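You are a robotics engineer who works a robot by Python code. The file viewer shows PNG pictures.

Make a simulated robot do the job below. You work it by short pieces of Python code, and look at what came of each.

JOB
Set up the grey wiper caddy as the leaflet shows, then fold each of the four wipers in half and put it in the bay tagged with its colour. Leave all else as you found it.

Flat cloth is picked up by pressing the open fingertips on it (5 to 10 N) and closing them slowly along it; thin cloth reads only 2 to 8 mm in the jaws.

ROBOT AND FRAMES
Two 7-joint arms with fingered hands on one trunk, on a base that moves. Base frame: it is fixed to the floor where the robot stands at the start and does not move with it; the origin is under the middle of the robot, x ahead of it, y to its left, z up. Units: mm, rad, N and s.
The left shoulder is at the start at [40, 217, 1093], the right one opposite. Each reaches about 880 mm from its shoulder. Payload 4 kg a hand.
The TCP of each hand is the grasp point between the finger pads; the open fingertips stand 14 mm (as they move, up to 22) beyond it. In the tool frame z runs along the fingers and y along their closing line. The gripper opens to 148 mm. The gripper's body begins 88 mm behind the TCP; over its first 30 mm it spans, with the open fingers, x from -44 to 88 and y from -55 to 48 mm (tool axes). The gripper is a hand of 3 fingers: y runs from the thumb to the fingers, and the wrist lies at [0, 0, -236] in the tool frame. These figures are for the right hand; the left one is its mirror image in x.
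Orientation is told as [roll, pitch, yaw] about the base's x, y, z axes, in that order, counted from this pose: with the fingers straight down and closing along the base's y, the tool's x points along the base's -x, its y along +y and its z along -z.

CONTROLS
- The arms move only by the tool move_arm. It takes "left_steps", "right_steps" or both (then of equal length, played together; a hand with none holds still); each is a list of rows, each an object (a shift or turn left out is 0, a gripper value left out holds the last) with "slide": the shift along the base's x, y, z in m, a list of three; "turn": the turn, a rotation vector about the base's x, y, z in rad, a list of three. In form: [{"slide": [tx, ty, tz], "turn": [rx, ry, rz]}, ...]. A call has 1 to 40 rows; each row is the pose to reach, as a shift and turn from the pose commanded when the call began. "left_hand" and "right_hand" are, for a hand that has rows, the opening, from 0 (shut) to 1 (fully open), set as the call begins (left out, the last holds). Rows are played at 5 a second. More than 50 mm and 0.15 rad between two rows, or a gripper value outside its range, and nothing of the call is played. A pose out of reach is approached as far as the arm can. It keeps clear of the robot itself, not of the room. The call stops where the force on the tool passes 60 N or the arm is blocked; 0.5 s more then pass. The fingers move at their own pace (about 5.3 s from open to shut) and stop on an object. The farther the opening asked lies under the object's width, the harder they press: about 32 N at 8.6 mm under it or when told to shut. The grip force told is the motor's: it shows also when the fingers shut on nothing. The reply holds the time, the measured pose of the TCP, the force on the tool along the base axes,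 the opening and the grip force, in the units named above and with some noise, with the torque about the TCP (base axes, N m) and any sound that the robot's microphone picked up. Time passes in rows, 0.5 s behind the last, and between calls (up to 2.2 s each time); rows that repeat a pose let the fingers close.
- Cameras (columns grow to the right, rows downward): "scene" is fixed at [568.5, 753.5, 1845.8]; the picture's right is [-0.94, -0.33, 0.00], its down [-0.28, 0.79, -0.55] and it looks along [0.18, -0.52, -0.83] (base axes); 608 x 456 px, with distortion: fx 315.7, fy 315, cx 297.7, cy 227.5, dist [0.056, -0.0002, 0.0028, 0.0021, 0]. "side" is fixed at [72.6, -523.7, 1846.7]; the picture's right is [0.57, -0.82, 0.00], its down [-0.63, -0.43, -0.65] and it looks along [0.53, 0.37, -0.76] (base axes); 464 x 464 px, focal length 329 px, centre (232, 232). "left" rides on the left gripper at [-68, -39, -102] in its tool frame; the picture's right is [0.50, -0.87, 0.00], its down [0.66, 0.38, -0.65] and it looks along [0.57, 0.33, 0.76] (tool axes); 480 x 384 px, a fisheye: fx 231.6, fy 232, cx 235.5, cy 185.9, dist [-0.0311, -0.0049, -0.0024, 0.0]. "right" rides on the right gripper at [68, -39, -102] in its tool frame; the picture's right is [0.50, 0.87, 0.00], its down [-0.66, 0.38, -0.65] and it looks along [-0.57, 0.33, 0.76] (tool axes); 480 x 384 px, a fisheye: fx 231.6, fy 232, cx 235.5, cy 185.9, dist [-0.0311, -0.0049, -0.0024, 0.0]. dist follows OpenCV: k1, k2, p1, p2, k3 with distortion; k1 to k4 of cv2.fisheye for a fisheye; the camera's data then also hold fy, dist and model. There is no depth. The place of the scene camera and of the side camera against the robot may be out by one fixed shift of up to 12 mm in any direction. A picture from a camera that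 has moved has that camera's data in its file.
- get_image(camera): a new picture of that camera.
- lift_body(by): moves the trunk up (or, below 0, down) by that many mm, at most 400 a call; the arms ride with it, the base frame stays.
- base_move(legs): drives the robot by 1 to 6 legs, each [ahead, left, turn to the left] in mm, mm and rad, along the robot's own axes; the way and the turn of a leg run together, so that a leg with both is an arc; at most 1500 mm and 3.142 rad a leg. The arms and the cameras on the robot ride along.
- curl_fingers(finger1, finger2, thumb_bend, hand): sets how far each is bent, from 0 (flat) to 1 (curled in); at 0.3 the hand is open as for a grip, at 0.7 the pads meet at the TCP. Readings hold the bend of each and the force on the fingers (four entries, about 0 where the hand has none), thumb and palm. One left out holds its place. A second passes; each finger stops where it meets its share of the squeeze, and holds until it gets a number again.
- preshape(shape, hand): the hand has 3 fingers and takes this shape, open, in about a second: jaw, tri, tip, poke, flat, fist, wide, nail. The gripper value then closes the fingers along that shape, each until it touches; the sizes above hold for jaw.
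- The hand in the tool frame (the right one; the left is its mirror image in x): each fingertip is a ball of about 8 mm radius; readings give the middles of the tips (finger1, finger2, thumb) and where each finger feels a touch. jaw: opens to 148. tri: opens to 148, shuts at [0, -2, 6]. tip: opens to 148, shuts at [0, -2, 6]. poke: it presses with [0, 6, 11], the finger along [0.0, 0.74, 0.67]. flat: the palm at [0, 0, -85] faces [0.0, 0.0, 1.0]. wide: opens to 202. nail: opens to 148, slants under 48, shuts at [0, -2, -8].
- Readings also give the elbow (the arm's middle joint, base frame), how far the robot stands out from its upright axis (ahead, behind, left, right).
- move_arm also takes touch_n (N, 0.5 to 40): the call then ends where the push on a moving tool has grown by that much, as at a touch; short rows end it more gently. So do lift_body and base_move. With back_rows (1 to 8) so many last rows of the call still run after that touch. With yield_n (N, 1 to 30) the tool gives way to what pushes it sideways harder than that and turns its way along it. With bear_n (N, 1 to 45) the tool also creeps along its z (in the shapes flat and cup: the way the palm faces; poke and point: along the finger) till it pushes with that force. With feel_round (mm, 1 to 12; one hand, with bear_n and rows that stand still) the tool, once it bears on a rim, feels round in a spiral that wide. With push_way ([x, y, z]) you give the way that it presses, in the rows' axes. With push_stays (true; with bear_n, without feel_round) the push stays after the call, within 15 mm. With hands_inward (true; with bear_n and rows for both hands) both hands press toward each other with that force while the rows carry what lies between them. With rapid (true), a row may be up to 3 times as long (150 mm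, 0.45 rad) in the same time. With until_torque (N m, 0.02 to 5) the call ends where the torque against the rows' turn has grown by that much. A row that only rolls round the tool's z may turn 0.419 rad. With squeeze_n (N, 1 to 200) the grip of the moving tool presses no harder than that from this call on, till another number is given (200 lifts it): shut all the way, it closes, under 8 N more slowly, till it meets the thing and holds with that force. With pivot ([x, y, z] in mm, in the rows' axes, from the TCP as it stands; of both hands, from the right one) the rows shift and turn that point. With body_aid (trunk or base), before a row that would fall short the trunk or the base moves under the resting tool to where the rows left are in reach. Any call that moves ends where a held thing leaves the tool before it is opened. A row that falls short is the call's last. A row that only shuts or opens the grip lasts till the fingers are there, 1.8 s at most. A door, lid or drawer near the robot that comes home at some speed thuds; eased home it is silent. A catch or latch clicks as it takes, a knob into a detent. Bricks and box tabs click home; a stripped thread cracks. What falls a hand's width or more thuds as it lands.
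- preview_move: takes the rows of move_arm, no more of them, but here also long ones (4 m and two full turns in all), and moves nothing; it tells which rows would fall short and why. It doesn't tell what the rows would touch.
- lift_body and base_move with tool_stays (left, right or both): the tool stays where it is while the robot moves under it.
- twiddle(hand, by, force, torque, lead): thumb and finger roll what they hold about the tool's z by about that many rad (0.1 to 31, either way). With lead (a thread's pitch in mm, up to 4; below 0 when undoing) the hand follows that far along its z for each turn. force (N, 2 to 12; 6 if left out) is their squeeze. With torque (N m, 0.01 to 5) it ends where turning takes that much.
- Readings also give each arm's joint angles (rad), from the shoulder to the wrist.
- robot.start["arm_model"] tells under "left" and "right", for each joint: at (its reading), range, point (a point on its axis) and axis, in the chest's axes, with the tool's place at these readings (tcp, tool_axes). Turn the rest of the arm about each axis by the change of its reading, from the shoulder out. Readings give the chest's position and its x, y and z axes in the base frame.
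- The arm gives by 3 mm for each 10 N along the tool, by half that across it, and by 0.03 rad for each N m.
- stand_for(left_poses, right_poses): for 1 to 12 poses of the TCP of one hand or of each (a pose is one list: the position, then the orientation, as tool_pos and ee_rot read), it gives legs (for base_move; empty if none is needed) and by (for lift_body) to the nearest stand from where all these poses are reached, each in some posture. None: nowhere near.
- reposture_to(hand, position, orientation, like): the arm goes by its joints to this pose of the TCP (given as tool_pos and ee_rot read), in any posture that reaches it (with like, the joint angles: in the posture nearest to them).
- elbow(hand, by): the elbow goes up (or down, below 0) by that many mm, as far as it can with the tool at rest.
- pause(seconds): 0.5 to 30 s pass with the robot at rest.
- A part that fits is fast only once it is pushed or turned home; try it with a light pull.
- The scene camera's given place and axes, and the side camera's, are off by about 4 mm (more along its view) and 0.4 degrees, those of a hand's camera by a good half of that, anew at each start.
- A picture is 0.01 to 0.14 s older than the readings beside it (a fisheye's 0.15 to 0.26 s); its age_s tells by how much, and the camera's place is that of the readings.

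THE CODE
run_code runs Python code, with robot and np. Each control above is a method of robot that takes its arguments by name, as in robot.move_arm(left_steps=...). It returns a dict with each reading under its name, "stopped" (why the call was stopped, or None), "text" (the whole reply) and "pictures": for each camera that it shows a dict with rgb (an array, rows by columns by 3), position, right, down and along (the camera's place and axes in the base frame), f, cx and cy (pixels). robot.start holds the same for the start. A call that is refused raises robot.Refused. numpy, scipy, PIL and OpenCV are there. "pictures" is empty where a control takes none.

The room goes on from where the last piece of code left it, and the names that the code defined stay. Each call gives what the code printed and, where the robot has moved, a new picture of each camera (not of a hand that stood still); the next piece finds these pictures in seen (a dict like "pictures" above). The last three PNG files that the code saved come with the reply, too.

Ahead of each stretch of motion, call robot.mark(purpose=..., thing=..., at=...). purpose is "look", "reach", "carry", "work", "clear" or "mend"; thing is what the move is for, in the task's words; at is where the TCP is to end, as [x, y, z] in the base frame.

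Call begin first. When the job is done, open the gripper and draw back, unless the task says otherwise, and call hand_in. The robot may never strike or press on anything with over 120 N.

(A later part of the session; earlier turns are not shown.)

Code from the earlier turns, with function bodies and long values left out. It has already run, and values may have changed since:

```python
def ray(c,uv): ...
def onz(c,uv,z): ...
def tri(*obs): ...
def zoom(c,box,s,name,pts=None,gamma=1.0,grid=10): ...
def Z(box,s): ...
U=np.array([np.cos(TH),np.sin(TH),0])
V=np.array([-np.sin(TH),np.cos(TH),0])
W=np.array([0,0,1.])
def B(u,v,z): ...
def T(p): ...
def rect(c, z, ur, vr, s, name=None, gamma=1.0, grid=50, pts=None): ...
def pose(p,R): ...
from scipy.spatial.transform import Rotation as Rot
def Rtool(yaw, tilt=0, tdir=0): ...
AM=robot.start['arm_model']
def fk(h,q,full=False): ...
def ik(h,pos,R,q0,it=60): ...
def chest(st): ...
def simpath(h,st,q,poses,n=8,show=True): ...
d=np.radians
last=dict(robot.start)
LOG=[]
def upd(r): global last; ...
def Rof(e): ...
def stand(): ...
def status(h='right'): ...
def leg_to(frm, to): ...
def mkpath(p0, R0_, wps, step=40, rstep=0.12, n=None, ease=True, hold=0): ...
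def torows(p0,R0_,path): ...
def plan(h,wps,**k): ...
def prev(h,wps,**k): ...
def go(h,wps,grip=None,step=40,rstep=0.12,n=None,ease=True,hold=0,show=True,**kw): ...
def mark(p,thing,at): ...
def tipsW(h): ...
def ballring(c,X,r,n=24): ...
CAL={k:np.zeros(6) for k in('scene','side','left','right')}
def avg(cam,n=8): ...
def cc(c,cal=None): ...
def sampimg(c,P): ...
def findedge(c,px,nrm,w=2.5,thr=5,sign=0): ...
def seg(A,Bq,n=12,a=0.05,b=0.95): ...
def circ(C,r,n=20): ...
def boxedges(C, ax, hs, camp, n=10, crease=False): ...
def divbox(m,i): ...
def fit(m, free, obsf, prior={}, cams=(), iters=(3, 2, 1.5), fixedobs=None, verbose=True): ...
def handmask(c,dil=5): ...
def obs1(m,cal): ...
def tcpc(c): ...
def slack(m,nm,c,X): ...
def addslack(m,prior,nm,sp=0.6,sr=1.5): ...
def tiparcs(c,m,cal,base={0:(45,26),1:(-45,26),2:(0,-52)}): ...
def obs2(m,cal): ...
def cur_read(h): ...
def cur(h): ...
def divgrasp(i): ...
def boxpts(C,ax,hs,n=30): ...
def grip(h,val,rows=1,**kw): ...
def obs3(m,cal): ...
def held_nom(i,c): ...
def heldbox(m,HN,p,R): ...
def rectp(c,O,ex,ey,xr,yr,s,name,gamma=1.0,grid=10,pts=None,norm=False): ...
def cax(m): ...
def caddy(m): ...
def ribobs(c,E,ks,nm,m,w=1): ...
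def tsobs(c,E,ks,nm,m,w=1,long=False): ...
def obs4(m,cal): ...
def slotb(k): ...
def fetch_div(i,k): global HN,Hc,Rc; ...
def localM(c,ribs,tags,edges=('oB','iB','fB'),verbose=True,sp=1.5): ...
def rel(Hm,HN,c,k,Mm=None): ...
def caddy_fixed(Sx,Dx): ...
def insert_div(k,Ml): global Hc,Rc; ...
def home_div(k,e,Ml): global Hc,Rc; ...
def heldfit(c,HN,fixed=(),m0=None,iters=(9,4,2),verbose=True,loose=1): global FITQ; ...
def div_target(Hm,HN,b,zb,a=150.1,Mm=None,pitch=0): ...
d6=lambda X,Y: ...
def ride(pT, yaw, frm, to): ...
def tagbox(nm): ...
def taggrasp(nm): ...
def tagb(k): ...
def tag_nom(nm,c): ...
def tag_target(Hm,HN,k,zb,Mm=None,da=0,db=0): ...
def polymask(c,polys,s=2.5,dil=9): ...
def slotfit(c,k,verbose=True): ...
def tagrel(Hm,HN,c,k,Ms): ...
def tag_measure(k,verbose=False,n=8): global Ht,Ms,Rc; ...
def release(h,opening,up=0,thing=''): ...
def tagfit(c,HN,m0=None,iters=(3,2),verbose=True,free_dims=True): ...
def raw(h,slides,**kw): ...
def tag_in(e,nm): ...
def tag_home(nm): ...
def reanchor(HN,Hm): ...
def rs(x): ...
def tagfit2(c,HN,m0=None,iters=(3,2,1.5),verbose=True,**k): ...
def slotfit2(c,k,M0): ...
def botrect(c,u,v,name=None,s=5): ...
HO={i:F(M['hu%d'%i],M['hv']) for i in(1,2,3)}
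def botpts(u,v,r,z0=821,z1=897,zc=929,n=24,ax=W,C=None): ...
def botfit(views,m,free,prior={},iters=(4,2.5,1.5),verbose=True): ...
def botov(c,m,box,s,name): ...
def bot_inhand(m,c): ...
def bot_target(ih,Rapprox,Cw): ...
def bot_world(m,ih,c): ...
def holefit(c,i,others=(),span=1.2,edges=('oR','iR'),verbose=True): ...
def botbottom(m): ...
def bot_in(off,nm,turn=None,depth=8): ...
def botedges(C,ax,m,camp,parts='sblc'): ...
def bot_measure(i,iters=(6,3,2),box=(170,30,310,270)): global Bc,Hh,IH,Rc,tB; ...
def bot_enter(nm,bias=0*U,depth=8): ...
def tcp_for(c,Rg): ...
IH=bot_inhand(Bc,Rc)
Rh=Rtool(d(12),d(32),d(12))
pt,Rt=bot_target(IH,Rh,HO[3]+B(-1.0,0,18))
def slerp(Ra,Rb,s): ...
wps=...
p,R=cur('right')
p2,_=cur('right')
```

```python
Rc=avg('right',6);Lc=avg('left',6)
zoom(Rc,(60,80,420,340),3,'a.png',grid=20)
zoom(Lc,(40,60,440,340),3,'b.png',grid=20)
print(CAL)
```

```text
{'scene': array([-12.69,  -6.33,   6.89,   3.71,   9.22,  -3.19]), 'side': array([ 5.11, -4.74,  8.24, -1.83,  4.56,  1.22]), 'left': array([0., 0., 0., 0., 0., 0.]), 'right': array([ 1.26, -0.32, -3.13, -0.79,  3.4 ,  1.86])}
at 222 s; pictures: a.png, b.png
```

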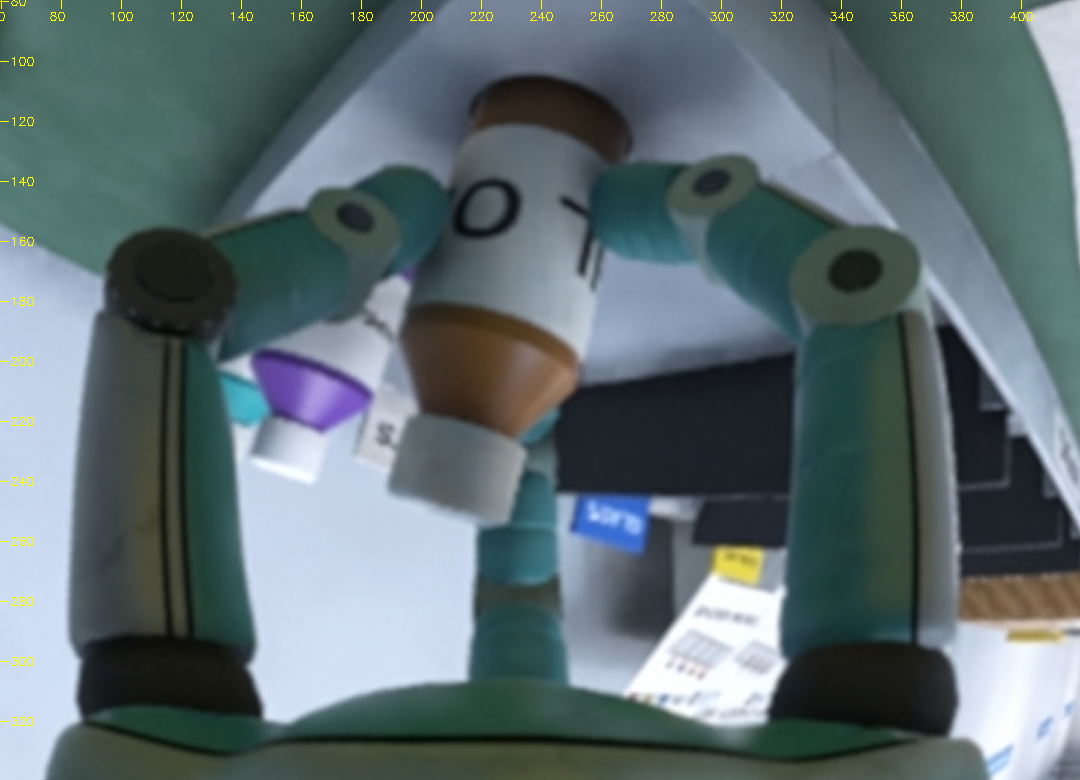

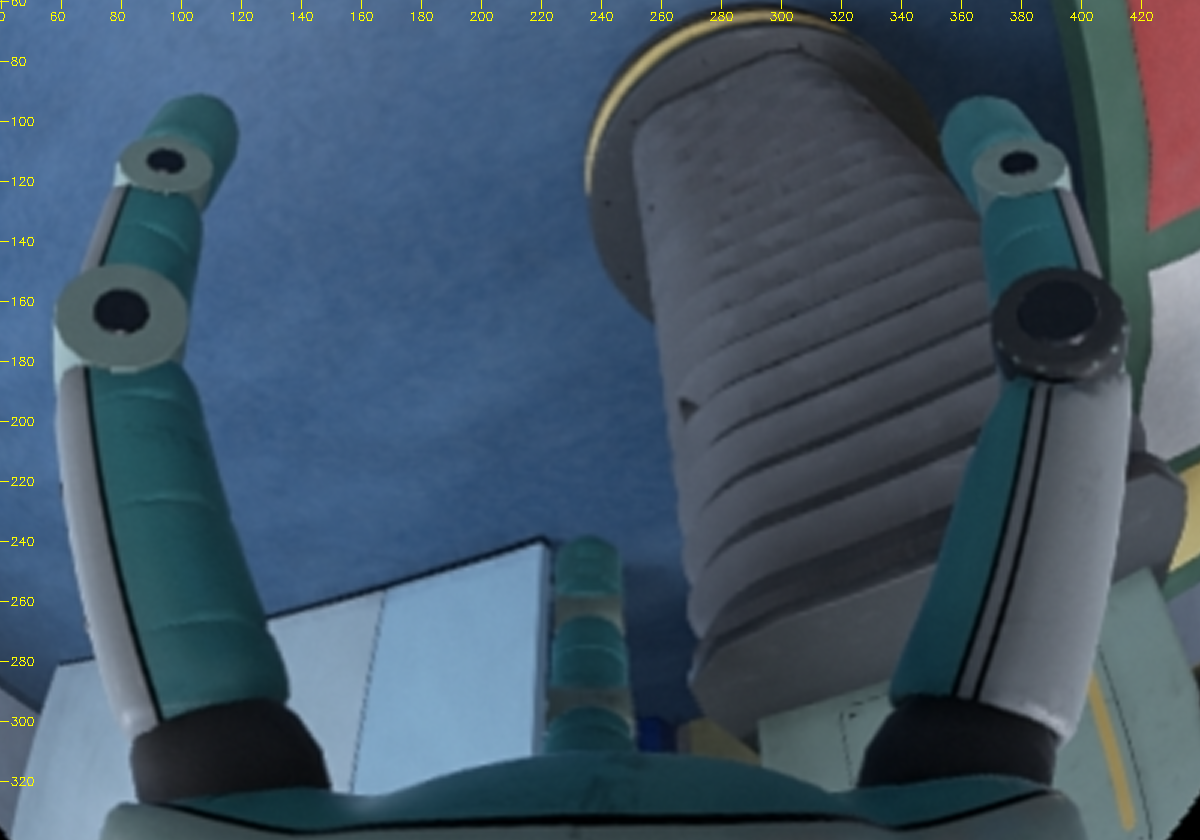

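```python
def jointpos(c,px,rad,off,cal=True):
    p,R=tcpc(c);k=cc(c) if cal else c
    o=R.T@(np.array(k['position'])-p);dr=R.T@ray(k,px)
    rad=np.array([*rad,0.]);n=np.cross([0,0,1.],rad)
    if n@o<0: n=-n
    t=(off-n@o)/(n@dr);X=o+t*dr
    return round(X@rad,1),round(X[2],1),round(t,1)
s3=np.sqrt(3)/2
print('gap34 thumb',[jointpos(Rc,px,(0,-1),o) for px,o in (((178,152),8),((117,170),9),((115,300),0))])
print('gap34 f1',[jointpos(Rc,px,(s3,.5),o) for px,o in (((297,140),8),((345,170),9),((349,300),0))])
print('gap148 f1',[jointpos(Lc,px,(-s3,.5),o) for px,o in (((95,113),8),((80,164),9),((110,300),0))])
print('gap148 th',[jointpos(Lc,px,(0,-1),o) for px,o in (((379,114),8),((392,164),9),((365,300),0))])
# gap 56 from earlier picture
print('gap56 f1',[jointpos(Rc,px,(s3,.5),o) for px,o in (((318,134),8),((362,168),9))])
print('gap56 th',[jointpos(Rc,px,(0,-1),o) for px,o in (((159,145),8),((98,169),9))])
```

```text
gap34 thumb [(np.float64(33.5), np.float64(-13.5), np.float64(109.0)), (np.float64(53.5), np.float64(-41.2), np.float64(88.1)), (np.float64(38.9), np.float64(-83.6), np.float64(72.7))]
gap34 f1 [(np.float64(40.6), np.float64(-8.5), np.float64(112.3)), (np.float64(52.9), np.float64(-41.3), np.float64(86.6)), (np.float64(39.5), np.float64(-83.5), np.float64(71.4))]
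gap148 f1 [(np.float64(78.8), np.float64(-13.5), np.float64(112.8)), (np.float64(66.5), np.float64(-46.8), np.float64(84.1)), (np.float64(40.6), np.float64(-82.9), np.float64(69.7))]
gap148 th [(np.float64(79.4), np.float64(-15.0), np.float64(112.1)), (np.float64(66.7), np.float64(-46.9), np.float64(84.3)), (np.float64(41.5), np.float64(-83.3), np.float64(69.8))]
gap56 f1 [(np.float64(51.0), np.float64(-11.1), np.float64(110.5)), (np.float64(59.0), np.float64(-43.9), np.float64(85.8))]
gap56 th [(np.float64(43.0), np.float64(-14.5), np.float64(108.1)), (np.float64(60.1), np.float64(-44.7), np.float64(87.1))]
at 222 s; pictures: none, as the robot has not moved
```

```python
def Rw(psi,tu,tv=0,yaw=0):
    # hand yaw psi, tilted tu toward +u (about v), then leaned tv toward +v (about u), then whole thing yawed
    R=Rtool(d(psi),d(tu),0)
    R=Rot.from_rotvec(U*d(tv)).as_matrix()@R
    return Rot.from_rotvec(W*d(yaw)).as_matrix()@R
print(T(Rw(-30,30,10)[:,2]))
def third(psi):
    # tool-frame unit vector of the finger that points along +u
    R=Rtool(d(psi));return R.T@U
def pin2tcp(P,R,psi,r):
    # P: midpoint of the two pinching tip centres
    return P-R@(np.array([0,0,6.2])-0.5*r*third(psi))
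qL=np.array(last['left_joint angles']);qR=np.array(last['right_joint angles'])
for hd in (25,):
  for psR,psL in ((-150,-30),(-30,-30),(90,90)):
    print('== hd',hd,psR,psL)
    stp=(45,-20,hd,1094);stq=(105,-20,hd,1094)
    for h,ps,q0,up,uq in (('right',psR,qR,610,918),('left',psL,qL,433,741)):
        Rp=Rw(ps,25);Rq=Rw(ps,31)
        q=simpath(h,stp,q0,[('pre',pin2tcp(B(up,0,930),Rp,ps,37),Rp)],n=20)
        q=simpath(h,stp,q,[('pick',pin2tcp(B(up,0,831),Rp,ps,37),Rp),('lift',pin2tcp(B(up,0,1010),Rp,ps,9),Rp)])
        q=simpath(h,stq,q,[('over',pin2tcp(B(uq,-65,1010),Rq,ps,9),Rq),('low',pin2tcp(B(uq,-65,935),Rq,ps,9),Rq),('laid',pin2tcp(B(uq,30,848),Rq,ps,9),Rq)])
```

```text
[ 0.5   0.15 -0.85]
== hd 25 -150 -30
pre err 157/254 [ 1.03 -0.37  0.48  1.99  0.77  2.83  2.43] sw 407 elbow [399.  39. 941.]
pick err 0/30 [ 0.7  -0.37  0.26  1.98  1.19  2.83  2.79] sw 411 elbow [337.  15. 851.]
lift err 229/229 [ 1.27 -0.37  0.59  2.    0.5   2.83  2.27] sw 406 elbow [ 426.   49. 1019.]
over err 113/113 [ 1.51 -0.12  0.88  0.97  1.57  1.89  2.97] sw 598 elbow [ 550.  -25. 1095.]
low err 119/119 [ 1.46 -0.21  1.12  1.06  1.57  1.64  2.97] sw 587 elbow [ 536.   -3. 1068.]
laid err 234/234 [ 1.38 -0.28  1.21  0.82  1.57  1.33  2.97] sw 615 elbow [ 518.   17. 1040.]
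pre err 0/0 [ 1.91 -0.11 -1.66  1.96 -2.23  1.63 -0.9 ] sw 415 elbow [ 322.  272. 1214.]
pick err 0/0 [ 1.74 -0.15 -1.84  1.97 -2.43  1.56 -0.76] sw 412 elbow [ 340.  265. 1147.]
lift err 0/0 [ 2.04 -0.08 -1.53  1.93 -2.08  1.7  -1.  ] sw 422 elbow [ 300.  276. 1262.]
over err 190/190 [ 1.87 -0.37 -1.59  0.64 -2.11  1.53 -1.73] sw 630 elbow [ 398.  180. 1192.]
low err 169/169 [ 1.69 -0.37 -1.58  0.74 -2.29  1.48 -1.62] sw 622 elbow [ 409.  185. 1135.]
laid err 0/0 [ 1.53 -0.3  -1.65  0.96 -2.38  1.35 -1.54] sw 599 elbow [ 410.  213. 1078.]
== hd 25 -30 -30
pre err 157/315 [ 1.03 -0.37  0.48  1.99  0.77  2.83  0.34] sw 407 elbow [399.  39. 941.]
pick err 0/30 [ 0.7  -0.37  0.26  1.98  1.19  2.83  0.7 ] sw 411 elbow [337.  15. 851.]
lift err 229/229 [ 1.27 -0.37  0.59  1.99  0.5   2.83  0.17] sw 406 elbow [ 426.   49. 1019.]
over err 0/0 [1.36 0.15 0.15 0.97 2.1  2.25 1.4 ] sw 598 elbow [ 578. -103. 1050.]
low err 0/0 [1.2  0.13 0.2  1.06 2.16 2.12 1.46] sw 587 elbow [ 565. -100.  993.]
laid err 0/0 [ 1.16 -0.03  0.24  0.81  2.22  1.73  1.82] sw 615 elbow [541. -50. 979.]
pre err 0/0 [ 1.91 -0.11 -1.66  1.96 -2.23  1.63 -0.9 ] sw 415 elbow [ 322.  272. 1214.]
pick err 0/0 [ 1.74 -0.15 -1.84  1.97 -2.43  1.56 -0.76] sw 412 elbow [ 340.  265. 1147.]
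lift err 0/0 [ 2.04 -0.08 -1.53  1.93 -2.08  1.7  -1.  ] sw 422 elbow [ 300.  276. 1262.]
over err 190/190 [ 1.87 -0.37 -1.59  0.64 -2.11  1.53 -1.73] sw 630 elbow [ 398.  180. 1192.]
low err 169/169 [ 1.69 -0.37 -1.58  0.74 -2.29  1.48 -1.62] sw 622 elbow [ 409.  185. 1135.]
laid err 0/0 [ 1.53 -0.3  -1.65  0.96 -2.38  1.35 -1.54] sw 599 elbow [ 410.  213. 1078.]
== hd 25 90 90
pre err 158/416 [ 1.03 -0.37  0.48  1.99  0.77  2.83 -1.76] sw 407 elbow [398.  39. 941.]
pick err 0/30 [ 0.7  -0.37  0.26  1.98  1.19  2.83 -1.4 ] sw 411 elbow [337.  15. 851.]
lift err 229/229 [ 1.27 -0.37  0.59  2.    0.5   2.83 -1.92] sw 406 elbow [ 426.   49. 1019.]
over err 0/0 [ 1.36  0.15  0.15  0.97  2.1   2.25 -0.7 ] sw 598 elbow [ 578. -103. 1050.]
low err 0/0 [ 1.2   0.13  0.2   1.06  2.16  2.12 -0.63] sw 587 elbow [ 565. -100.  993.]
laid err 0/0 [ 1.16 -0.03  0.24  0.82  2.22  1.73 -0.27] sw 615 elbow [541. -50. 979.]
pre err 0/0 [ 1.73 -0.11 -1.5   1.96 -2.47  1.94  1.  ] sw 415 elbow [ 336.  279. 1154.]
pick err 0/0 [ 1.55 -0.12 -1.68  1.97 -2.65  1.85  1.1 ] sw 412 elbow [ 341.  278. 1084.]
lift err 0/0 [ 1.86 -0.1  -1.37  1.93 -2.34  2.02  0.93] sw 422 elbow [ 323.  278. 1206.]
over err 190/190 [ 1.85 -0.37 -1.54  0.64 -2.18  1.56  0.35] sw 630 elbow [ 399.  181. 1187.]
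low err 169/169 [ 1.69 -0.37 -1.58  0.74 -2.29  1.48  0.47] sw 622 elbow [ 409.  185. 1135.]
laid err 0/0 [ 1.52 -0.3  -1.65  0.96 -2.38  1.35  0.55] sw 599 elbow [ 410.  213. 1078.]
at 222 s; pictures: none, as the robot has not moved
```

```python
def ikb(h,pos,R,q0,qref=None,it=80,mar=0.05):
    q=np.array(q0,float);rg=np.array(AM[h]['range']);lo=rg[:,0]+mar;hi=rg[:,1]-mar;q=np.clip(q,lo,hi)
    for k in range(it):
        p,Rt,P,A=fk(h,q,True)
        e=np.r_[(pos-p)/300,Rot.from_matrix(R@Rt.T).as_rotvec()]
        n=np.linalg.norm(e)
        if n<5e-4 and (qref is None or k>12): break
        J=np.vstack([np.cross(A,p-P).T/300,A.T]);e=e*min(1,0.3/max(n,1e-9))
        free=np.ones(7,bool)
        for _ in range(3):
            Jf=J*free;Ji=Jf.T@np.linalg.inv(Jf@Jf.T+4e-4*np.eye(6));dq=Ji@e
            if qref is not None and k<=12: dq+=(np.eye(7)-Ji@Jf)@(0.3*(qref-q)*free*np.array([1,1,1,0,0.3,0.3,0]))
            bad=((q+dq<lo)&(q<=lo+1e-6))|((q+dq>hi)&(q>=hi-1e-6))
            if not (bad&free).any(): break
            free&=~bad
        q=np.clip(q+dq*free,lo,hi)
    p,Rt=fk(h,q)
    return q,np.linalg.norm(pos-p)+300*Rot.from_matrix(R@Rt.T).magnitude()
QL0=np.array([1.6,0.1,-1.6,1.3,-2.0,1.6,-0.9]);QR0=np.array([1.6,0.1,1.6,1.3,2.0,1.6,0.9])
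def solve(h,st,p,R,q0):
    c,Rc_=chest(st);q,e=ikb(h,Rc_.T@(p-c),Rc_.T@R,q0)
    P=fk(h,q,True)[2];return q,e,np.linalg.norm(P[5]-P[1]),np.array([T(Rc_@x+c) for x in P])
ext={0:222,10:232,15:236,20:239,25:240,30:240}
for hd in (0,10,15,20,25,30):
  for tu in (30,36,42):
    ok=[]
    for dv in range(-160,81,20):
        st=(343-ext[hd],dv,hd,1094);w=0
        for h,ps,uq,q0 in (('right',-30,918,QR0),('left',-30,741,QL0)):
            for v,z in((-65,960),(30,848)):
                Rq=Rw(ps,tu);q,e,sw,P=solve(h,st,pin2tcp(B(uq,v,z),Rq,ps,9),Rq,q0)
                w=max(w,e,sw-630)
        if w<1: ok.append(dv)
    print(hd,tu,ok)
```

```text
0 30 []
0 36 []
0 42 [80]
10 30 []
10 36 [40]
10 42 [0, 20, 40, 60]
15 30 []
15 36 [0]
15 42 [-40, -20, 0, 20]
20 30 []
20 36 [-40]
20 42 [-80, -60, -40, -20]
25 30 []
25 36 [-80]
25 42 [-120, -100, -80, -60]
30 30 []
30 36 []
30 42 [-140, -120]
at 222 s; pictures: none, as the robot has not moved
```

```python
for h in ('left','right'):
    print(h,fk(h,QL0 if h=='left' else QR0,True)[2].round())
    print(np.array(AM[h]['axis']).round(2))
for hd,tu,dv in ((25,32,-20),(25,32,-60),(15,34,0),(20,34,-30)):
    st=(343-ext[hd],dv,hd,1094);print(st,tu)
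    for h,ps,uq,q0 in (('right',-30,918,QR0),('left',-30,741,QL0)):
        for v,z in((-65,1010),(-65,935),(30,848)):
            Rq=Rw(ps,tu);q,e,sw,P=solve(h,st,pin2tcp(B(uq,v,z),Rq,ps,9),Rq,q0)
            print('  ',h,v,z,'e %.0f sw %.0f'%(e,sw),q.round(2),P[1].round(),P[3].round(),P[5].round())
```

```text
left [[ 35. 148.   1.]
 [ 35. 218.   1.]
 [144. 229.   4.]
 [402. 225.  12.]
 [462. 153.  12.]
 [530. -23.   9.]
 [534. -34. -45.]]
[[ 0.   -1.    0.  ]
 [-0.41  0.    0.91]
 [-0.85 -0.37 -0.38]
 [ 0.4   0.02 -0.92]
 [-0.2   0.98 -0.06]
 [ 0.56  0.66  0.5 ]
 [-0.01  0.    1.  ]]
right [[  35. -145.    1.]
 [  35. -215.    1.]
 [ 144. -226.    5.]
 [ 396. -282.   12.]
 [ 440. -364.   12.]
 [ 473. -550.    8.]
 [ 517. -554.  -24.]]
[[ 0.   -1.    0.  ]
 [ 0.17 -0.   -0.99]
 [ 0.94 -0.31  0.16]
 [ 0.05 -0.35 -0.94]
 [-0.68 -0.7   0.22]
 [-0.01 -0.87 -0.5 ]
 [ 0.01 -0.   -1.  ]]
(103, -20, 25, 1094) 32
   right -65 1010 e 0 sw 596 [ 1.67 -0.21  1.32  0.99  1.35  1.58  1.29] [ 226. -200. 1095.] [ 532.   -4. 1142.] [ 794.  -65. 1218.]
   right -65 935 e 0 sw 586 [ 1.56 -0.25  1.37  1.07  1.47  1.45  1.28] [ 226. -200. 1095.] [ 528.    8. 1098.] [ 794.  -65. 1143.]
   right 30 848 e 0 sw 614 [ 1.44 -0.3   1.39  0.83  1.47  1.22  1.67] [ 226. -200. 1095.] [ 514.   22. 1055.] [ 794.   30. 1056.]
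   left -65 1010 e 218 sw 620 [ 1.93 -0.35 -1.67  0.76 -1.94  1.35 -1.36] [  43.  192. 1095.] [ 391.  185. 1210.] [ 623.   34. 1248.]
   left -65 935 e 199 sw 607 [ 1.85 -0.35 -1.77  0.9  -2.09  1.29 -1.23] [  43.  192. 1095.] [ 399.  189. 1182.] [ 617.   15. 1178.]
   left 30 848 e 0 sw 598 [ 1.59 -0.3  -1.78  0.98 -2.24  1.24 -1.45] [  43.  192. 1095.] [ 409.  212. 1097.] [ 617.   30. 1056.]
(103, -60, 25, 1094) 32
   right -65 1010 e 0 sw 607 [ 1.68 -0.24  1.32  0.9   1.33  1.56  1.41] [ 226. -240. 1095.] [ 526.  -35. 1142.] [ 794.  -65. 1218.]
   right -65 935 e 0 sw 596 [ 1.56 -0.28  1.36  0.99  1.43  1.42  1.41] [ 226. -240. 1095.] [ 521.  -23. 1099.] [ 794.  -65. 1143.]
   right 30 848 e 0 sw 630 [ 1.45 -0.28  1.36  0.64  1.39  1.21  1.87] [ 226. -240. 1095.] [ 520.  -24. 1058.] [ 794.   30. 1056.]
   left -65 1010 e 69 sw 601 [ 1.7  -0.35 -1.26  0.95 -2.61  1.71 -1.69] [  43.  152. 1095.] [ 405.  153. 1148.] [ 599.  -33. 1226.]
   left -65 935 e 124 sw 610 [ 1.79 -0.35 -1.73  0.86 -2.1   1.32 -1.38] [  43.  152. 1095.] [ 403.  151. 1165.] [ 625.  -19. 1164.]
   left 30 848 e 0 sw 588 [ 1.59 -0.2  -1.78  1.05 -2.24  1.23 -1.46] [  43.  152. 1095.] [ 405.  208. 1098.] [ 617.   30. 1056.]
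(107, 0, 15, 1094) 34
   right -65 1010 e 0 sw 616 [ 1.67 -0.3   1.31  0.81  1.4   1.51  1.41] [ 197. -199. 1095.] [ 519.  -30. 1140.] [ 786.  -65. 1213.]
   right -65 935 e 0 sw 606 [ 1.55 -0.34  1.33  0.9   1.51  1.39  1.4 ] [ 197. -199. 1095.] [ 515.  -16. 1095.] [ 786.  -65. 1138.]
   right 30 848 e 0 sw 634 [ 1.25 -0.14  0.11  0.58  2.37  1.5   1.98] [ 197. -199. 1095.] [ 526.  -61. 1010.] [ 786.   30. 1051.]
   left -65 1010 e 3 sw 606 [ 1.83 -0.35 -1.57  0.9  -2.3   1.59 -1.52] [  85.  220. 1095.] [ 435.  154. 1182.] [ 608.  -63. 1213.]
   left -65 935 e 0 sw 599 [ 1.77 -0.35 -1.76  0.97 -2.21  1.41 -1.34] [  85.  220. 1095.] [ 441.  157. 1156.] [ 609.  -65. 1138.]
   left 30 848 e 0 sw 560 [ 1.63 -0.1  -1.83  1.25 -2.36  1.29 -1.19] [  85.  220. 1095.] [ 450.  251. 1110.] [ 609.   30. 1051.]
(104, -30, 20, 1094) 34
   right -65 1010 e 0 sw 608 [ 1.67 -0.29  1.32  0.89  1.38  1.52  1.4 ] [ 211. -220. 1095.] [ 520.  -28. 1139.] [ 787.  -65. 1213.]
   right -65 935 e 0 sw 598 [ 1.55 -0.32  1.36  0.97  1.48  1.38  1.39] [ 211. -220. 1095.] [ 515.  -15. 1096.] [ 787.  -65. 1138.]
   right 30 848 e 0 sw 629 [ 1.23 -0.14  0.26  0.65  2.22  1.53  1.95] [ 211. -220. 1095.] [ 527.  -60. 1001.] [ 786.   30. 1051.]
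   left -65 1010 e 61 sw 610 [ 1.89 -0.35 -1.69  0.86 -2.09  1.46 -1.48] [  63.  187. 1095.] [ 413.  151. 1197.] [ 616.  -40. 1216.]
   left -65 935 e 30 sw 600 [ 1.74 -0.35 -1.71  0.95 -2.24  1.41 -1.4 ] [  63.  187. 1095.] [ 424.  155. 1147.] [ 612.  -52. 1137.]
   left 30 848 e 0 sw 571 [ 1.61 -0.14 -1.81  1.18 -2.33  1.25 -1.29] [  63.  187. 1095.] [ 426.  234. 1104.] [ 609.   30. 1051.]
at 222 s; pictures: none, as the robot has not moved
```

```python
print(AM['right']['at'],AM['left']['at'])
print([ (round(l['clock']),np.round(l['right_joint angles'],1).tolist()) for l in LOG[::12] if 'right_joint angles' in l])
QR1=np.array([1.6,0.1,-1.6,1.3,-2.0,1.6,-0.9])
for hd,tu,dv in ((15,32,0),(20,32,-30),(20,32,-50),(25,32,-60)):
    st=(343-ext[hd],dv,hd,1094);print(st,tu)
    for h,ps,uq,q0 in (('right',-30,918,QR1),('right',-150,918,QR1),('left',-30,741,QL0)):
        for v,z,tv in((-65,1010,-11),(-65,935,-11),(30,848,11)):
            Rq=Rw(ps,tu,tv);q,e,sw,P=solve(h,st,pin2tcp(B(uq,v,z),Rq,ps,9),Rq,q0)
            print('  ',h,ps,v,z,'e %.0f sw %.0f'%(e,sw),q.round(2),P[3].round(),P[5].round())
```

```text
[1.73817, 0.31206, 1.20079, 1.96995, 0.48293, 2.25915, -1.58406] [1.98496, 0.37978, -1.5989, 1.74254, -1.83137, 1.99334, -0.85888]
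[(3, [1.7, 0.3, 1.2, 2.0, 0.5, 2.3, -1.6]), (30, [1.2, -0.0, 0.5, 1.1, 1.7, 2.1, 1.3]), (62, [1.2, 0.1, 1.1, 1.9, 1.3, 2.5, -0.1]), (93, [2.2, 1.5, 0.7, 0.7, 0.9, 2.2, 1.7]), (121, [1.9, 0.7, 1.5, 1.2, 0.7, 1.8, 2.3]), (149, [2.5, 1.2, 1.1, 0.9, 0.5, 1.8, 2.1]), (184, [2.0, 1.7, 0.9, 1.0, 1.2, 2.0, 1.4]), (211, [2.0, 1.5, 1.2, 0.7, 1.4, 1.2, 0.8])]
(107, 0, 15, 1094) 32
   right -30 -65 1010 e 136 sw 537 [ 2.13  0.32 -2.52  1.38 -2.05  0.98 -2.95] [ 522. -213. 1264.] [ 705.  -36. 1149.]
   right -30 -65 935 e 108 sw 548 [ 2.01  0.31 -2.52  1.32 -2.06  0.94 -2.95] [ 540. -204. 1224.] [ 720.  -36. 1092.]
   right -30 30 848 e 349 sw 600 [ 1.97  0.22 -2.35  0.96 -1.38  0.45 -2.95] [ 540. -168. 1219.] [ 758.   -0. 1169.]
   right -150 -65 1010 e 0 sw 633 [ 1.84  0.23 -1.91  0.6  -2.11  1.52 -1.94] [ 550. -160. 1184.] [ 794.  -25. 1214.]
   right -150 -65 935 e 0 sw 623 [ 1.74  0.28 -1.9   0.73 -2.17  1.42 -1.76] [ 559. -177. 1147.] [ 794.  -25. 1139.]
   right -150 30 848 e 0 sw 627 [ 1.52  0.25 -1.64  0.67 -2.11  1.11 -1.55] [ 561. -163. 1075.] [ 793.  -10. 1052.]
   left -30 -65 1010 e 0 sw 598 [ 1.84 -0.26 -1.59  0.98 -2.09  1.41 -1.4 ] [ 438.  188. 1186.] [ 617.  -25. 1214.]
   left -30 -65 935 e 0 sw 587 [ 1.71 -0.24 -1.65  1.06 -2.19  1.32 -1.28] [ 447.  197. 1142.] [ 617.  -25. 1139.]
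   left -30 30 848 e 0 sw 581 [ 1.67 -0.23 -1.93  1.1  -2.31  1.41 -1.33] [ 450.  203. 1122.] [ 617.  -10. 1052.]
(104, -30, 20, 1094) 32
   right -30 -65 1010 e 131 sw 534 [ 2.14  0.37 -2.52  1.4  -2.06  1.04 -2.95] [ 536. -226. 1263.] [ 709.  -38. 1151.]
   right -30 -65 935 e 102 sw 546 [ 2.02  0.36 -2.52  1.33 -2.07  0.99 -2.95] [ 554. -216. 1224.] [ 725.  -37. 1095.]
   right -30 30 848 e 448 sw 590 [ 2.08  0.15 -2.52  1.04 -0.96  0.26 -2.95] [ 533. -142. 1251.] [ 733.   41. 1183.]
   right -150 -65 1010 e 0 sw 626 [ 1.86  0.31 -1.94  0.7  -2.14  1.55 -1.86] [ 563. -181. 1189.] [ 794.  -25. 1214.]
   right -150 -65 935 e 0 sw 616 [ 1.76  0.35 -1.93  0.81 -2.19  1.45 -1.69] [ 572. -195. 1152.] [ 794.  -25. 1139.]
   right -150 30 848 e 0 sw 621 [ 1.52  0.32 -1.66  0.75 -2.14  1.13 -1.46] [ 575. -181. 1078.] [ 794.  -10. 1052.]
   left -30 -65 1010 e 0 sw 605 [ 1.83 -0.31 -1.57  0.91 -2.06  1.39 -1.5 ] [ 418.  169. 1182.] [ 617.  -25. 1214.]
   left -30 -65 935 e 0 sw 595 [ 1.7  -0.28 -1.63  1.   -2.15  1.29 -1.38] [ 427.  179. 1137.] [ 617.  -25. 1139.]
   left -30 30 848 e 0 sw 589 [ 1.66 -0.27 -1.91  1.04 -2.29  1.36 -1.41] [ 429.  187. 1116.] [ 617.  -10. 1052.]
(104, -50, 20, 1094) 32
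   right -30 -65 1010 e 132 sw 539 [ 2.13  0.33 -2.52  1.37 -2.03  1.03 -2.95] [ 536. -231. 1263.] [ 708.  -41. 1152.]
   right -30 -65 935 e 103 sw 550 [ 2.01  0.32 -2.52  1.3  -2.05  0.99 -2.95] [ 554. -221. 1224.] [ 724.  -40. 1095.]
   right -30 30 848 e 271 sw 593 [ 1.95  0.24 -2.36  1.02 -1.41  0.54 -2.95] [ 554. -186. 1211.] [ 750.    2. 1143.]
   right -150 -65 1010 e 0 sw 632 [ 1.85  0.24 -1.93  0.61 -2.13  1.56 -1.88] [ 560. -177. 1185.] [ 794.  -25. 1214.]
   right -150 -65 935 e 0 sw 623 [ 1.74  0.29 -1.93  0.73 -2.18  1.45 -1.71] [ 570. -193. 1149.] [ 794.  -25. 1139.]
   right -150 30 848 e 0 sw 628 [ 1.52  0.26 -1.65  0.66 -2.13  1.13 -1.48] [ 571. -177. 1076.] [ 794.  -10. 1052.]
   left -30 -65 1010 e 0 sw 598 [ 1.82 -0.25 -1.57  0.97 -2.06  1.39 -1.5 ] [ 419.  169. 1182.] [ 617.  -25. 1214.]
   left -30 -65 935 e 0 sw 588 [ 1.7  -0.23 -1.63  1.05 -2.15  1.29 -1.37] [ 426.  179. 1138.] [ 617.  -25. 1139.]
   left -30 30 848 e 0 sw 583 [ 1.66 -0.22 -1.91  1.09 -2.3   1.35 -1.41] [ 428.  186. 1118.] [ 617.  -10. 1052.]
(103, -60, 25, 1094) 32
   right -30 -65 1010 e 127 sw 531 [ 2.15  0.43 -2.52  1.42 -2.08  1.1  -2.95] [ 552. -239. 1263.] [ 714.  -39. 1154.]
   right -30 -65 935 e 96 sw 543 [ 2.03  0.42 -2.52  1.35 -2.09  1.05 -2.95] [ 569. -228. 1225.] [ 729.  -38. 1097.]
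   right -30 30 848 e 38 sw 588 [ 1.83  0.32 -2.52  1.06 -1.66  0.64 -2.95] [ 581. -181. 1165.] [ 765.  -13. 1039.]
   right -150 -65 1010 e 0 sw 618 [ 1.89  0.39 -1.96  0.78 -2.17  1.58 -1.78] [ 577. -200. 1194.] [ 794.  -25. 1214.]
   right -150 -65 935 e 0 sw 608 [ 1.78  0.43 -1.95  0.88 -2.22  1.48 -1.62] [ 586. -212. 1156.] [ 794.  -25. 1139.]
   right -150 30 848 e 0 sw 614 [ 1.53  0.4  -1.68  0.83 -2.18  1.15 -1.37] [ 590. -199. 1081.] [ 794.  -10. 1052.]
   left -30 -65 1010 e 1 sw 611 [ 1.83 -0.35 -1.57  0.85 -2.    1.35 -1.59] [ 399.  149. 1180.] [ 616.  -25. 1213.]
   left -30 -65 935 e 0 sw 602 [ 1.68 -0.33 -1.61  0.94 -2.11  1.27 -1.48] [ 407.  160. 1133.] [ 617.  -25. 1139.]
   left -30 30 848 e 0 sw 598 [ 1.64 -0.32 -1.89  0.98 -2.27  1.32 -1.5 ] [ 409.  168. 1110.] [ 617.  -10. 1052.]
at 222 s; pictures: none, as the robot has not moved
```

```python
S=avg('scene',12);D=avg('side',12)
cp=np.array(last['chest position']);CA=np.array(last['chest axes']).T
def armpts(h):
    p,R,P,A=fk(h,np.array(last[h+'_joint angles']),True)
    return cp+CA@p,CA@R,P@CA.T+cp,A@CA.T
for h in('left','right'):
    p,R,P,A=armpts(h)
    print(h,'tool-frame P',((P-p)@R).round(),'\nA',(A@R).round(2))
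    print('forearm axis to P5',np.linalg.norm(np.cross(P[5]-P[4],A[4])),'elbow off',np.linalg.norm(np.cross(P[3]-P[4],A[4])),np.linalg.norm(np.cross(P[3]-P[2],A[2])))
def ov(c,h,box,s,name,rad=50):
    p,R,P,A=armpts(h);k=cc(c);pts=[p]+list(P)
    for X in (P[3],P[5],P[4],P[6]):
        n=X-k['position'];n/=np.linalg.norm(n);e1=np.cross(n,W);e1/=np.linalg.norm(e1);e2=np.cross(n,e1)
        pts+=[X+rad*(np.cos(a)*e1+np.sin(a)*e2) for a in np.linspace(0,6.28,24)]
    zoom(k,box,s,name,pts=np.array(pts),grid=0)
ov(S,'left',(400,220,608,400),5,'a.png')
ov(D,'right',(120,150,340,330),5,'b.png')
ov(S,'right',(300,70,480,220),6,'c.png')
```

```text
left tool-frame P [[ 406.   88.  -70.]
 [ 406.  158.  -69.]
 [ 312.  199. -110.]
 [  84.  265. -209.]
 [  39.  185. -225.]
 [  -0.   -0. -236.]
 [  -0.    0. -181.]] 
A [[ 0.   -1.   -0.  ]
 [ 0.4   0.   -0.92]
 [ 0.85 -0.37  0.37]
 [-0.39  0.03  0.92]
 [ 0.21  0.98  0.06]
 [-0.56  0.66 -0.5 ]
 [-0.   -0.   -1.  ]]
forearm axis to P5 0.026928757562058883 elbow off 30.051625895464234 30.07571247477884
right tool-frame P [[ 225.  260. -342.]
 [ 165.  246. -308.]
 [  62.  244. -273.]
 [-179.  209. -188.]
 [-134.  127. -198.]
 [  -0.    0. -236.]
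 [  -0.    0. -181.]] 
A [[-0.85 -0.2   0.48]
 [ 0.22  0.69  0.69]
 [-0.95 -0.02  0.32]
 [ 0.32  0.06  0.94]
 [ 0.71 -0.67 -0.2 ]
 [ 0.02 -0.87  0.5 ]
 [ 0.   -0.    1.  ]]
forearm axis to P5 0.04611247206032311 elbow off 30.073978153477682 30.122436317660473
at 222 s; pictures: a.png, b.png, c.png
```

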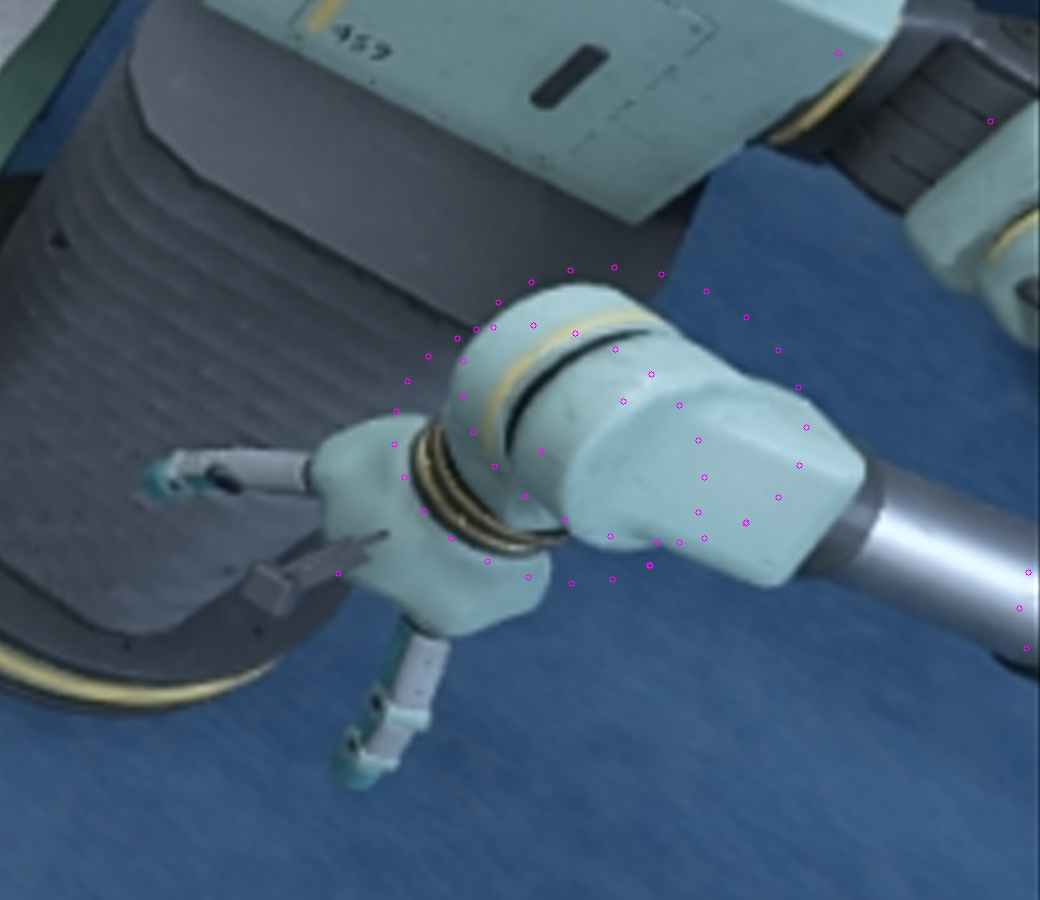

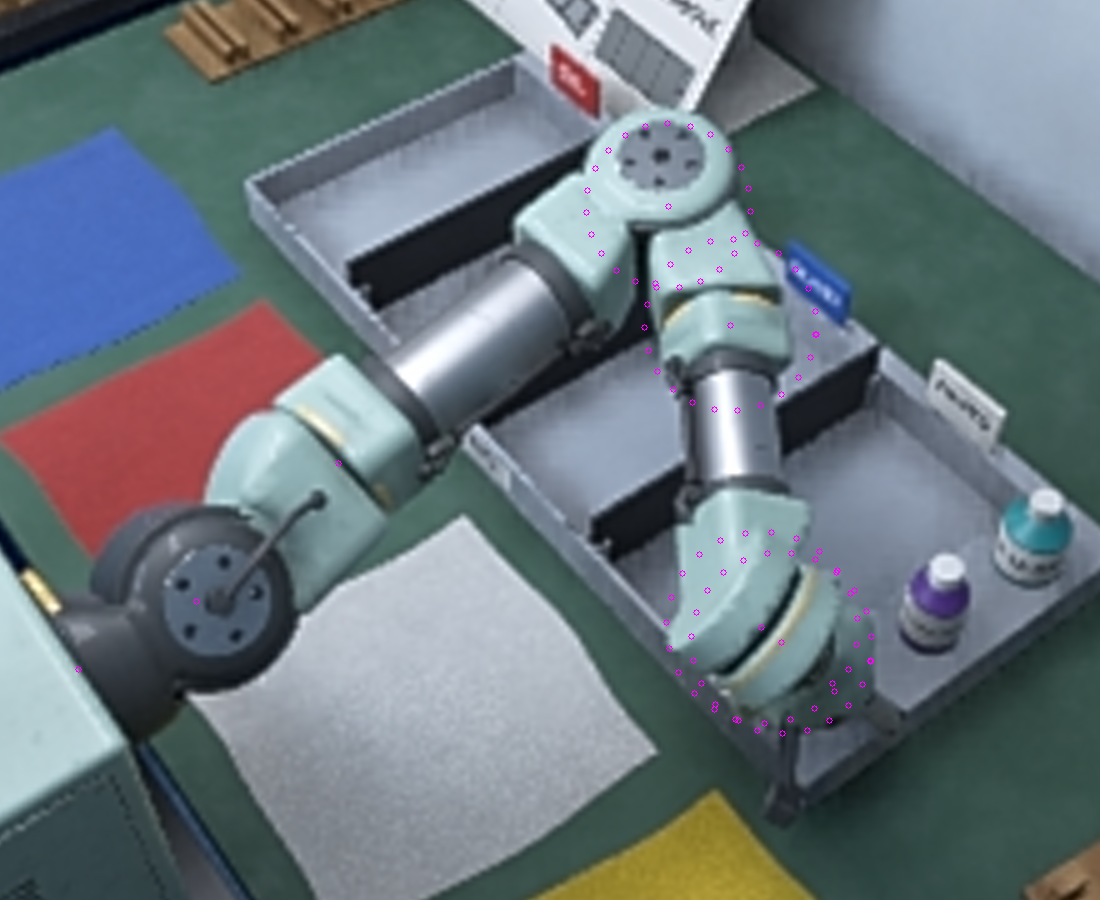

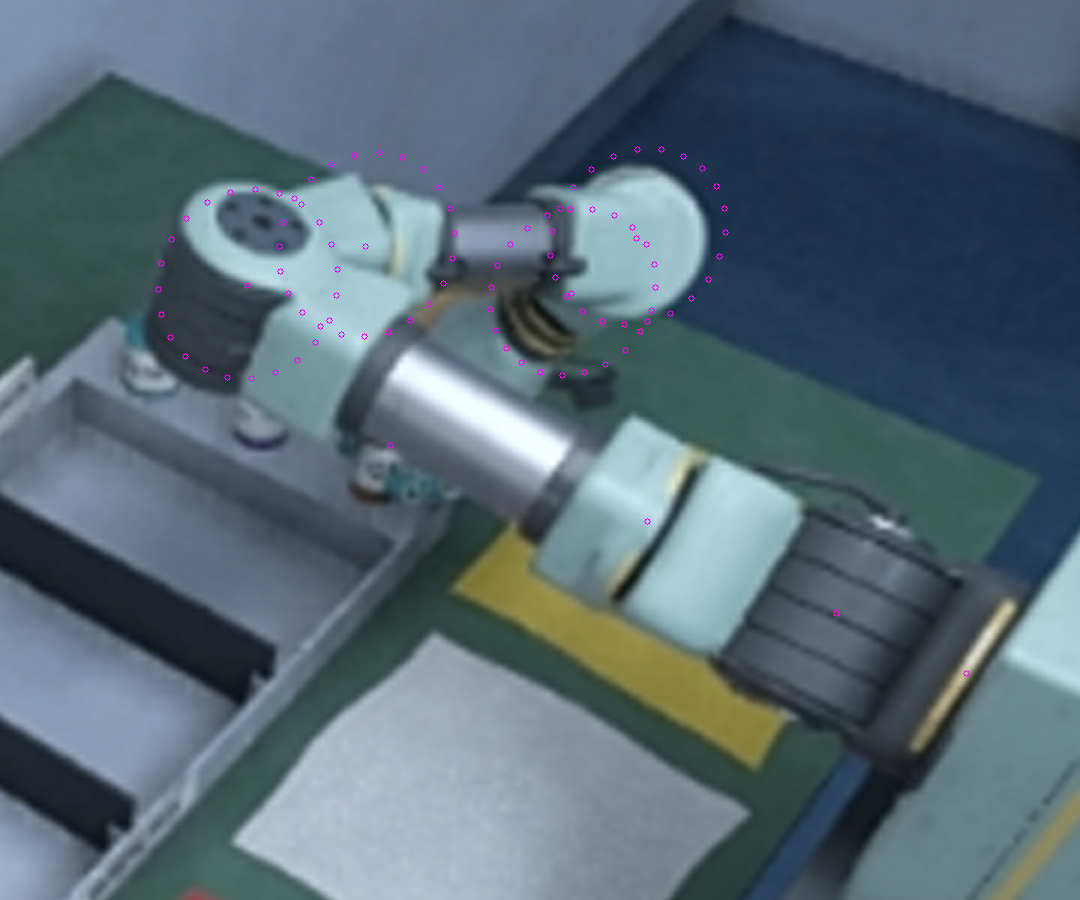

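```python
FD=[np.array([0,-1.,0]),np.array([s3,.5,0]),np.array([-s3,.5,0])]
def handsph(h,r):
    rr=[8,24.5,36,82];out=[]
    dip=(np.interp(r,rr,[24,37,47,79]),np.interp(r,rr,[-7,-11,-13,-14]));pip=(np.interp(r,rr,[44,53.5,59.5,66.6]),np.interp(r,rr,[-37,-41,-44,-47]))
    ch=np.array([[r,6,8],[*dip,9.5],[*pip,11],[38,-86,12]])
    for e in FD:
        for a,b in zip(ch,ch[1:]):
            for s in (0,.33,.66):
                x=a+s*(b-a);out.append([*(x[0]*e+[0,0,x[1]]),x[2]])
        out.append([*(30*e+[0,0,-104]),22])
    out+=[[0,0,-122,42],[0,0,-160,38],[0,0,-195,40],[0,0,-236,50]]
    sx=1 if h=='right' else -1
    out+=[[sx*72,-42,-106,17],[sx*55,-32,-125,12]]
    return np.array(out,float)
def bodysph(h,st,q,r):
    c,Rc_=chest(st);p,R,P,A=fk(h,q,True);H=handsph(h,r)
    X=[np.c_[H[:,:3]@R.T+p,H[:,3]]]
    X.append([[*(P[4]+s*(P[5]-P[4])),rad] for s,rad in ((0,44),(.2,36),(.4,32),(.6,42),(.8,48))])
    X.append([[*P[3],56]]+[[*(P[2]+s*(P[3]-P[2])),46] for s in (0,.25,.5,.75)])
    X=np.vstack(X);w=X[:,:3]@Rc_.T+c
    return np.c_[w@np.array([U,V,W]).T,X[:,3]],len(H)
def boxd(X,b):
    lo=np.array(b[0::2]);hi=np.array(b[1::2]);dd=np.maximum(np.maximum(lo-X[:,:3],X[:,:3]-hi),0)
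    return (np.linalg.norm(dd,axis=1)-X[:,3])
BOX={'front':(683,692,-162,576,821,865),'back':(976,1001,-162,576,821,865),'left':(684,1001,571,577,821,865),'block':(684,1001,-163,-88,821,865),
     'bottles':(712,956,-148,-104,821,946)}
for i,v in enumerate((76,241,406)):
    BOX['div%d'%i]=(689,978,v-3,v+3,821,893);BOX['ribF%d'%i]=(689,701,v-7,v+7,821,865);BOX['ribB%d'%i]=(966,980,v-7,v+7,821,865)
BAY={'white':-7.,'blue':158.5,'yellow':323.5,'red':490.}
for k,v in BAY.items(): BOX['tag'+k]=(984,993,v-36,v+36,860,907)
def clear_env(X):
    o={k:boxd(X,b).min() for k,b in BOX.items()};k=min(o,key=o.get);return k,round(o[k],1)
def clear_arms(XL,XR):
    dd=np.linalg.norm(XL[:,None,:3]-XR[None,:,:3],axis=2)-XL[:,None,3]-XR[None,:,3]
    i,j=np.unravel_index(dd.argmin(),dd.shape);return round(dd.min(),1),int(i),int(j)
def clear_col(X,st):
    a=np.radians(st[2]);dx=X[:,0]-st[0];dy=X[:,1]-st[1]
    L=np.c_[dx*np.cos(a)+dy*np.sin(a),-dx*np.sin(a)+dy*np.cos(a),X[:,2],X[:,3]]
    return round(boxd(L[:-5],(-222,222,-152,152,0,968+st[3]-1094)).min(),1)
PS={'right':-150,'left':-30}
def both(st,poses,r,qs,show=True,nm=''):
    out={};X={}
    for h in ('left','right'):
        q,e,sw,P=solve(h,st,*poses[h],qs[h]);out[h]=q;X[h],_=bodysph(h,st,q,r)
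        if show: print('  ',nm,h,'e %.0f sw %.0f'%(e,sw),q.round(2),'elb',P[3].round(),clear_env(X[h]),'col',clear_col(X[h],st))
    if show: print('     arms',clear_arms(X['left'],X['right']))
    return out
def pp(h,u,v,z,tu,tv,r,yaw=0):
    R=Rw(PS[h],tu,tv,yaw);return pin2tcp(B(u,v,z),R,PS[h],r),R
vb=BAY['yellow']
for hd,dv in ((20,0),(25,-20),(30,-50)):
    st=(343-ext[hd],vb+dv,hd,1094);print(st)
    qs={'left':QL0,'right':QR1}
    for nm,v,z,tvL,tvR,r in (('over',65,1010,0,15,9),('low',65,935,0,15,9),('laid',-25,850,-18,0,9),('open',-25,856,-18,0,20)):
        qs=both(st,{'left':pp('left',745,vb+v,z,32,tvL,r),'right':pp('right',918,vb+v,z,32,tvR,r)},r,qs,nm=nm)
```

```text
(104, 323.5, 20, 1094)
   over left e 0 sw 591 [ 1.87 -0.16 -1.68  1.03 -2.08  1.46 -1.62] elb [ 412.  574. 1200.] ('div2', np.float64(109.4)) col 280.2
   over right e 0 sw 627 [ 1.77  0.31 -1.63  0.68 -2.04  1.35 -1.65] elb [ 568.  176. 1165.] ('div2', np.float64(109.2)) col 318.2
     arms (np.float64(18.1), 34, 39)
   low left e 0 sw 580 [ 1.75 -0.14 -1.73  1.11 -2.17  1.37 -1.48] elb [ 421.  584. 1157.] ('div2', np.float64(34.7)) col 248.1
   low right e 0 sw 618 [ 1.65  0.35 -1.63  0.79 -2.09  1.23 -1.51] elb [ 575.  161. 1123.] ('div2', np.float64(36.7)) col 296.2
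     arms (np.float64(25.6), 34, 40)
   laid left e 0 sw 588 [ 1.49 -0.2  -1.63  1.06 -2.24  1.11 -1.27] elb [ 427.  564. 1068.] ('front', np.float64(3.8)) col 194.2
   laid right e 0 sw 607 [ 1.58  0.45 -1.78  0.9  -2.22  1.23 -1.5 ] elb [ 577.  126. 1095.] ('div1', np.float64(4.9)) col 287.3
     arms (np.float64(23.4), 34, 40)
   open left e 0 sw 591 [ 1.51 -0.21 -1.62  1.03 -2.22  1.11 -1.3 ] elb [ 428.  561. 1073.] ('front', np.float64(5.9)) col 197.7
   open right e 0 sw 611 [ 1.59  0.44 -1.77  0.86 -2.2   1.24 -1.54] elb [ 577.  131. 1098.] ('div1', np.float64(-0.6)) col 289.5
     arms (np.float64(22.5), 34, 40)
(103, 303.5, 25, 1094)
   over left e 0 sw 604 [ 1.86 -0.24 -1.65  0.92 -2.05  1.44 -1.72] elb [ 394.  550. 1193.] ('div2', np.float64(109.4)) col 273.0
   over right e 0 sw 617 [ 1.78  0.42 -1.65  0.8  -2.08  1.37 -1.55] elb [ 584.  155. 1167.] ('div2', np.float64(109.2)) col 328.2
     arms (np.float64(21.9), 34, 39)
   low left e 0 sw 594 [ 1.74 -0.22 -1.71  1.01 -2.13  1.34 -1.59] elb [ 402.  562. 1151.] ('div2', np.float64(34.7)) col 241.2
   low right e 0 sw 607 [ 1.66  0.46 -1.65  0.89 -2.13  1.25 -1.42] elb [ 591.  143. 1126.] ('div2', np.float64(36.7)) col 306.4
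     arms (np.float64(27.2), 34, 40)
   laid left e 0 sw 600 [ 1.48 -0.28 -1.61  0.96 -2.18  1.08 -1.4 ] elb [ 407.  542. 1065.] ('front', np.float64(3.8)) col 186.0
   laid right e 0 sw 595 [ 1.6   0.56 -1.8   1.   -2.26  1.26 -1.42] elb [ 592.  109. 1099.] ('div1', np.float64(4.9)) col 298.6
     arms (np.float64(24.9), 34, 40)
   open left e 0 sw 603 [ 1.5  -0.29 -1.6   0.93 -2.15  1.09 -1.43] elb [ 408.  539. 1070.] ('front', np.float64(5.9)) col 189.2
   open right e 0 sw 599 [ 1.61  0.54 -1.8   0.96 -2.24  1.27 -1.46] elb [ 592.  113. 1103.] ('div1', np.float64(-0.6)) col 301.0
     arms (np.float64(24.1), 34, 40)
(103, 273.5, 30, 1094)
   over left e 0 sw 615 [ 1.85 -0.31 -1.63  0.81 -2.01  1.41 -1.84] elb [ 377.  522. 1187.] ('div2', np.float64(109.4)) col 266.2
   over right e 0 sw 609 [ 1.8   0.5  -1.68  0.87 -2.12  1.38 -1.47] elb [ 599.  139. 1169.] ('div2', np.float64(109.2)) col 336.1
     arms (np.float64(24.3), 34, 40)
   low left e 0 sw 605 [ 1.72 -0.28 -1.69  0.91 -2.09  1.31 -1.71] elb [ 383.  536. 1145.] ('div2', np.float64(34.7)) col 235.0
   low right e 0 sw 600 [ 1.67  0.54 -1.67  0.96 -2.16  1.26 -1.34] elb [ 605.  128. 1128.] ('div2', np.float64(36.7)) col 314.7
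     arms (np.float64(28.8), 34, 40)
   laid left e 0 sw 609 [ 1.47 -0.34 -1.59  0.87 -2.11  1.07 -1.54] elb [ 388.  517. 1063.] ('front', np.float64(3.8)) col 179.3
   laid right e 0 sw 587 [ 1.61  0.63 -1.82  1.06 -2.29  1.29 -1.35] elb [ 608.   95. 1102.] ('div1', np.float64(4.9)) col 307.6
     arms (np.float64(26.4), 34, 40)
   open left e 0 sw 613 [ 1.48 -0.35 -1.57  0.84 -2.1   1.08 -1.57] elb [ 389.  512. 1067.] ('front', np.float64(5.7)) col 181.8
   open right e 0 sw 591 [ 1.62  0.62 -1.82  1.03 -2.27  1.3  -1.38] elb [ 607.   98. 1106.] ('div1', np.float64(-0.6)) col 310.1
     arms (np.float64(25.7), 34, 40)
at 222 s; pictures: none, as the robot has not moved
```

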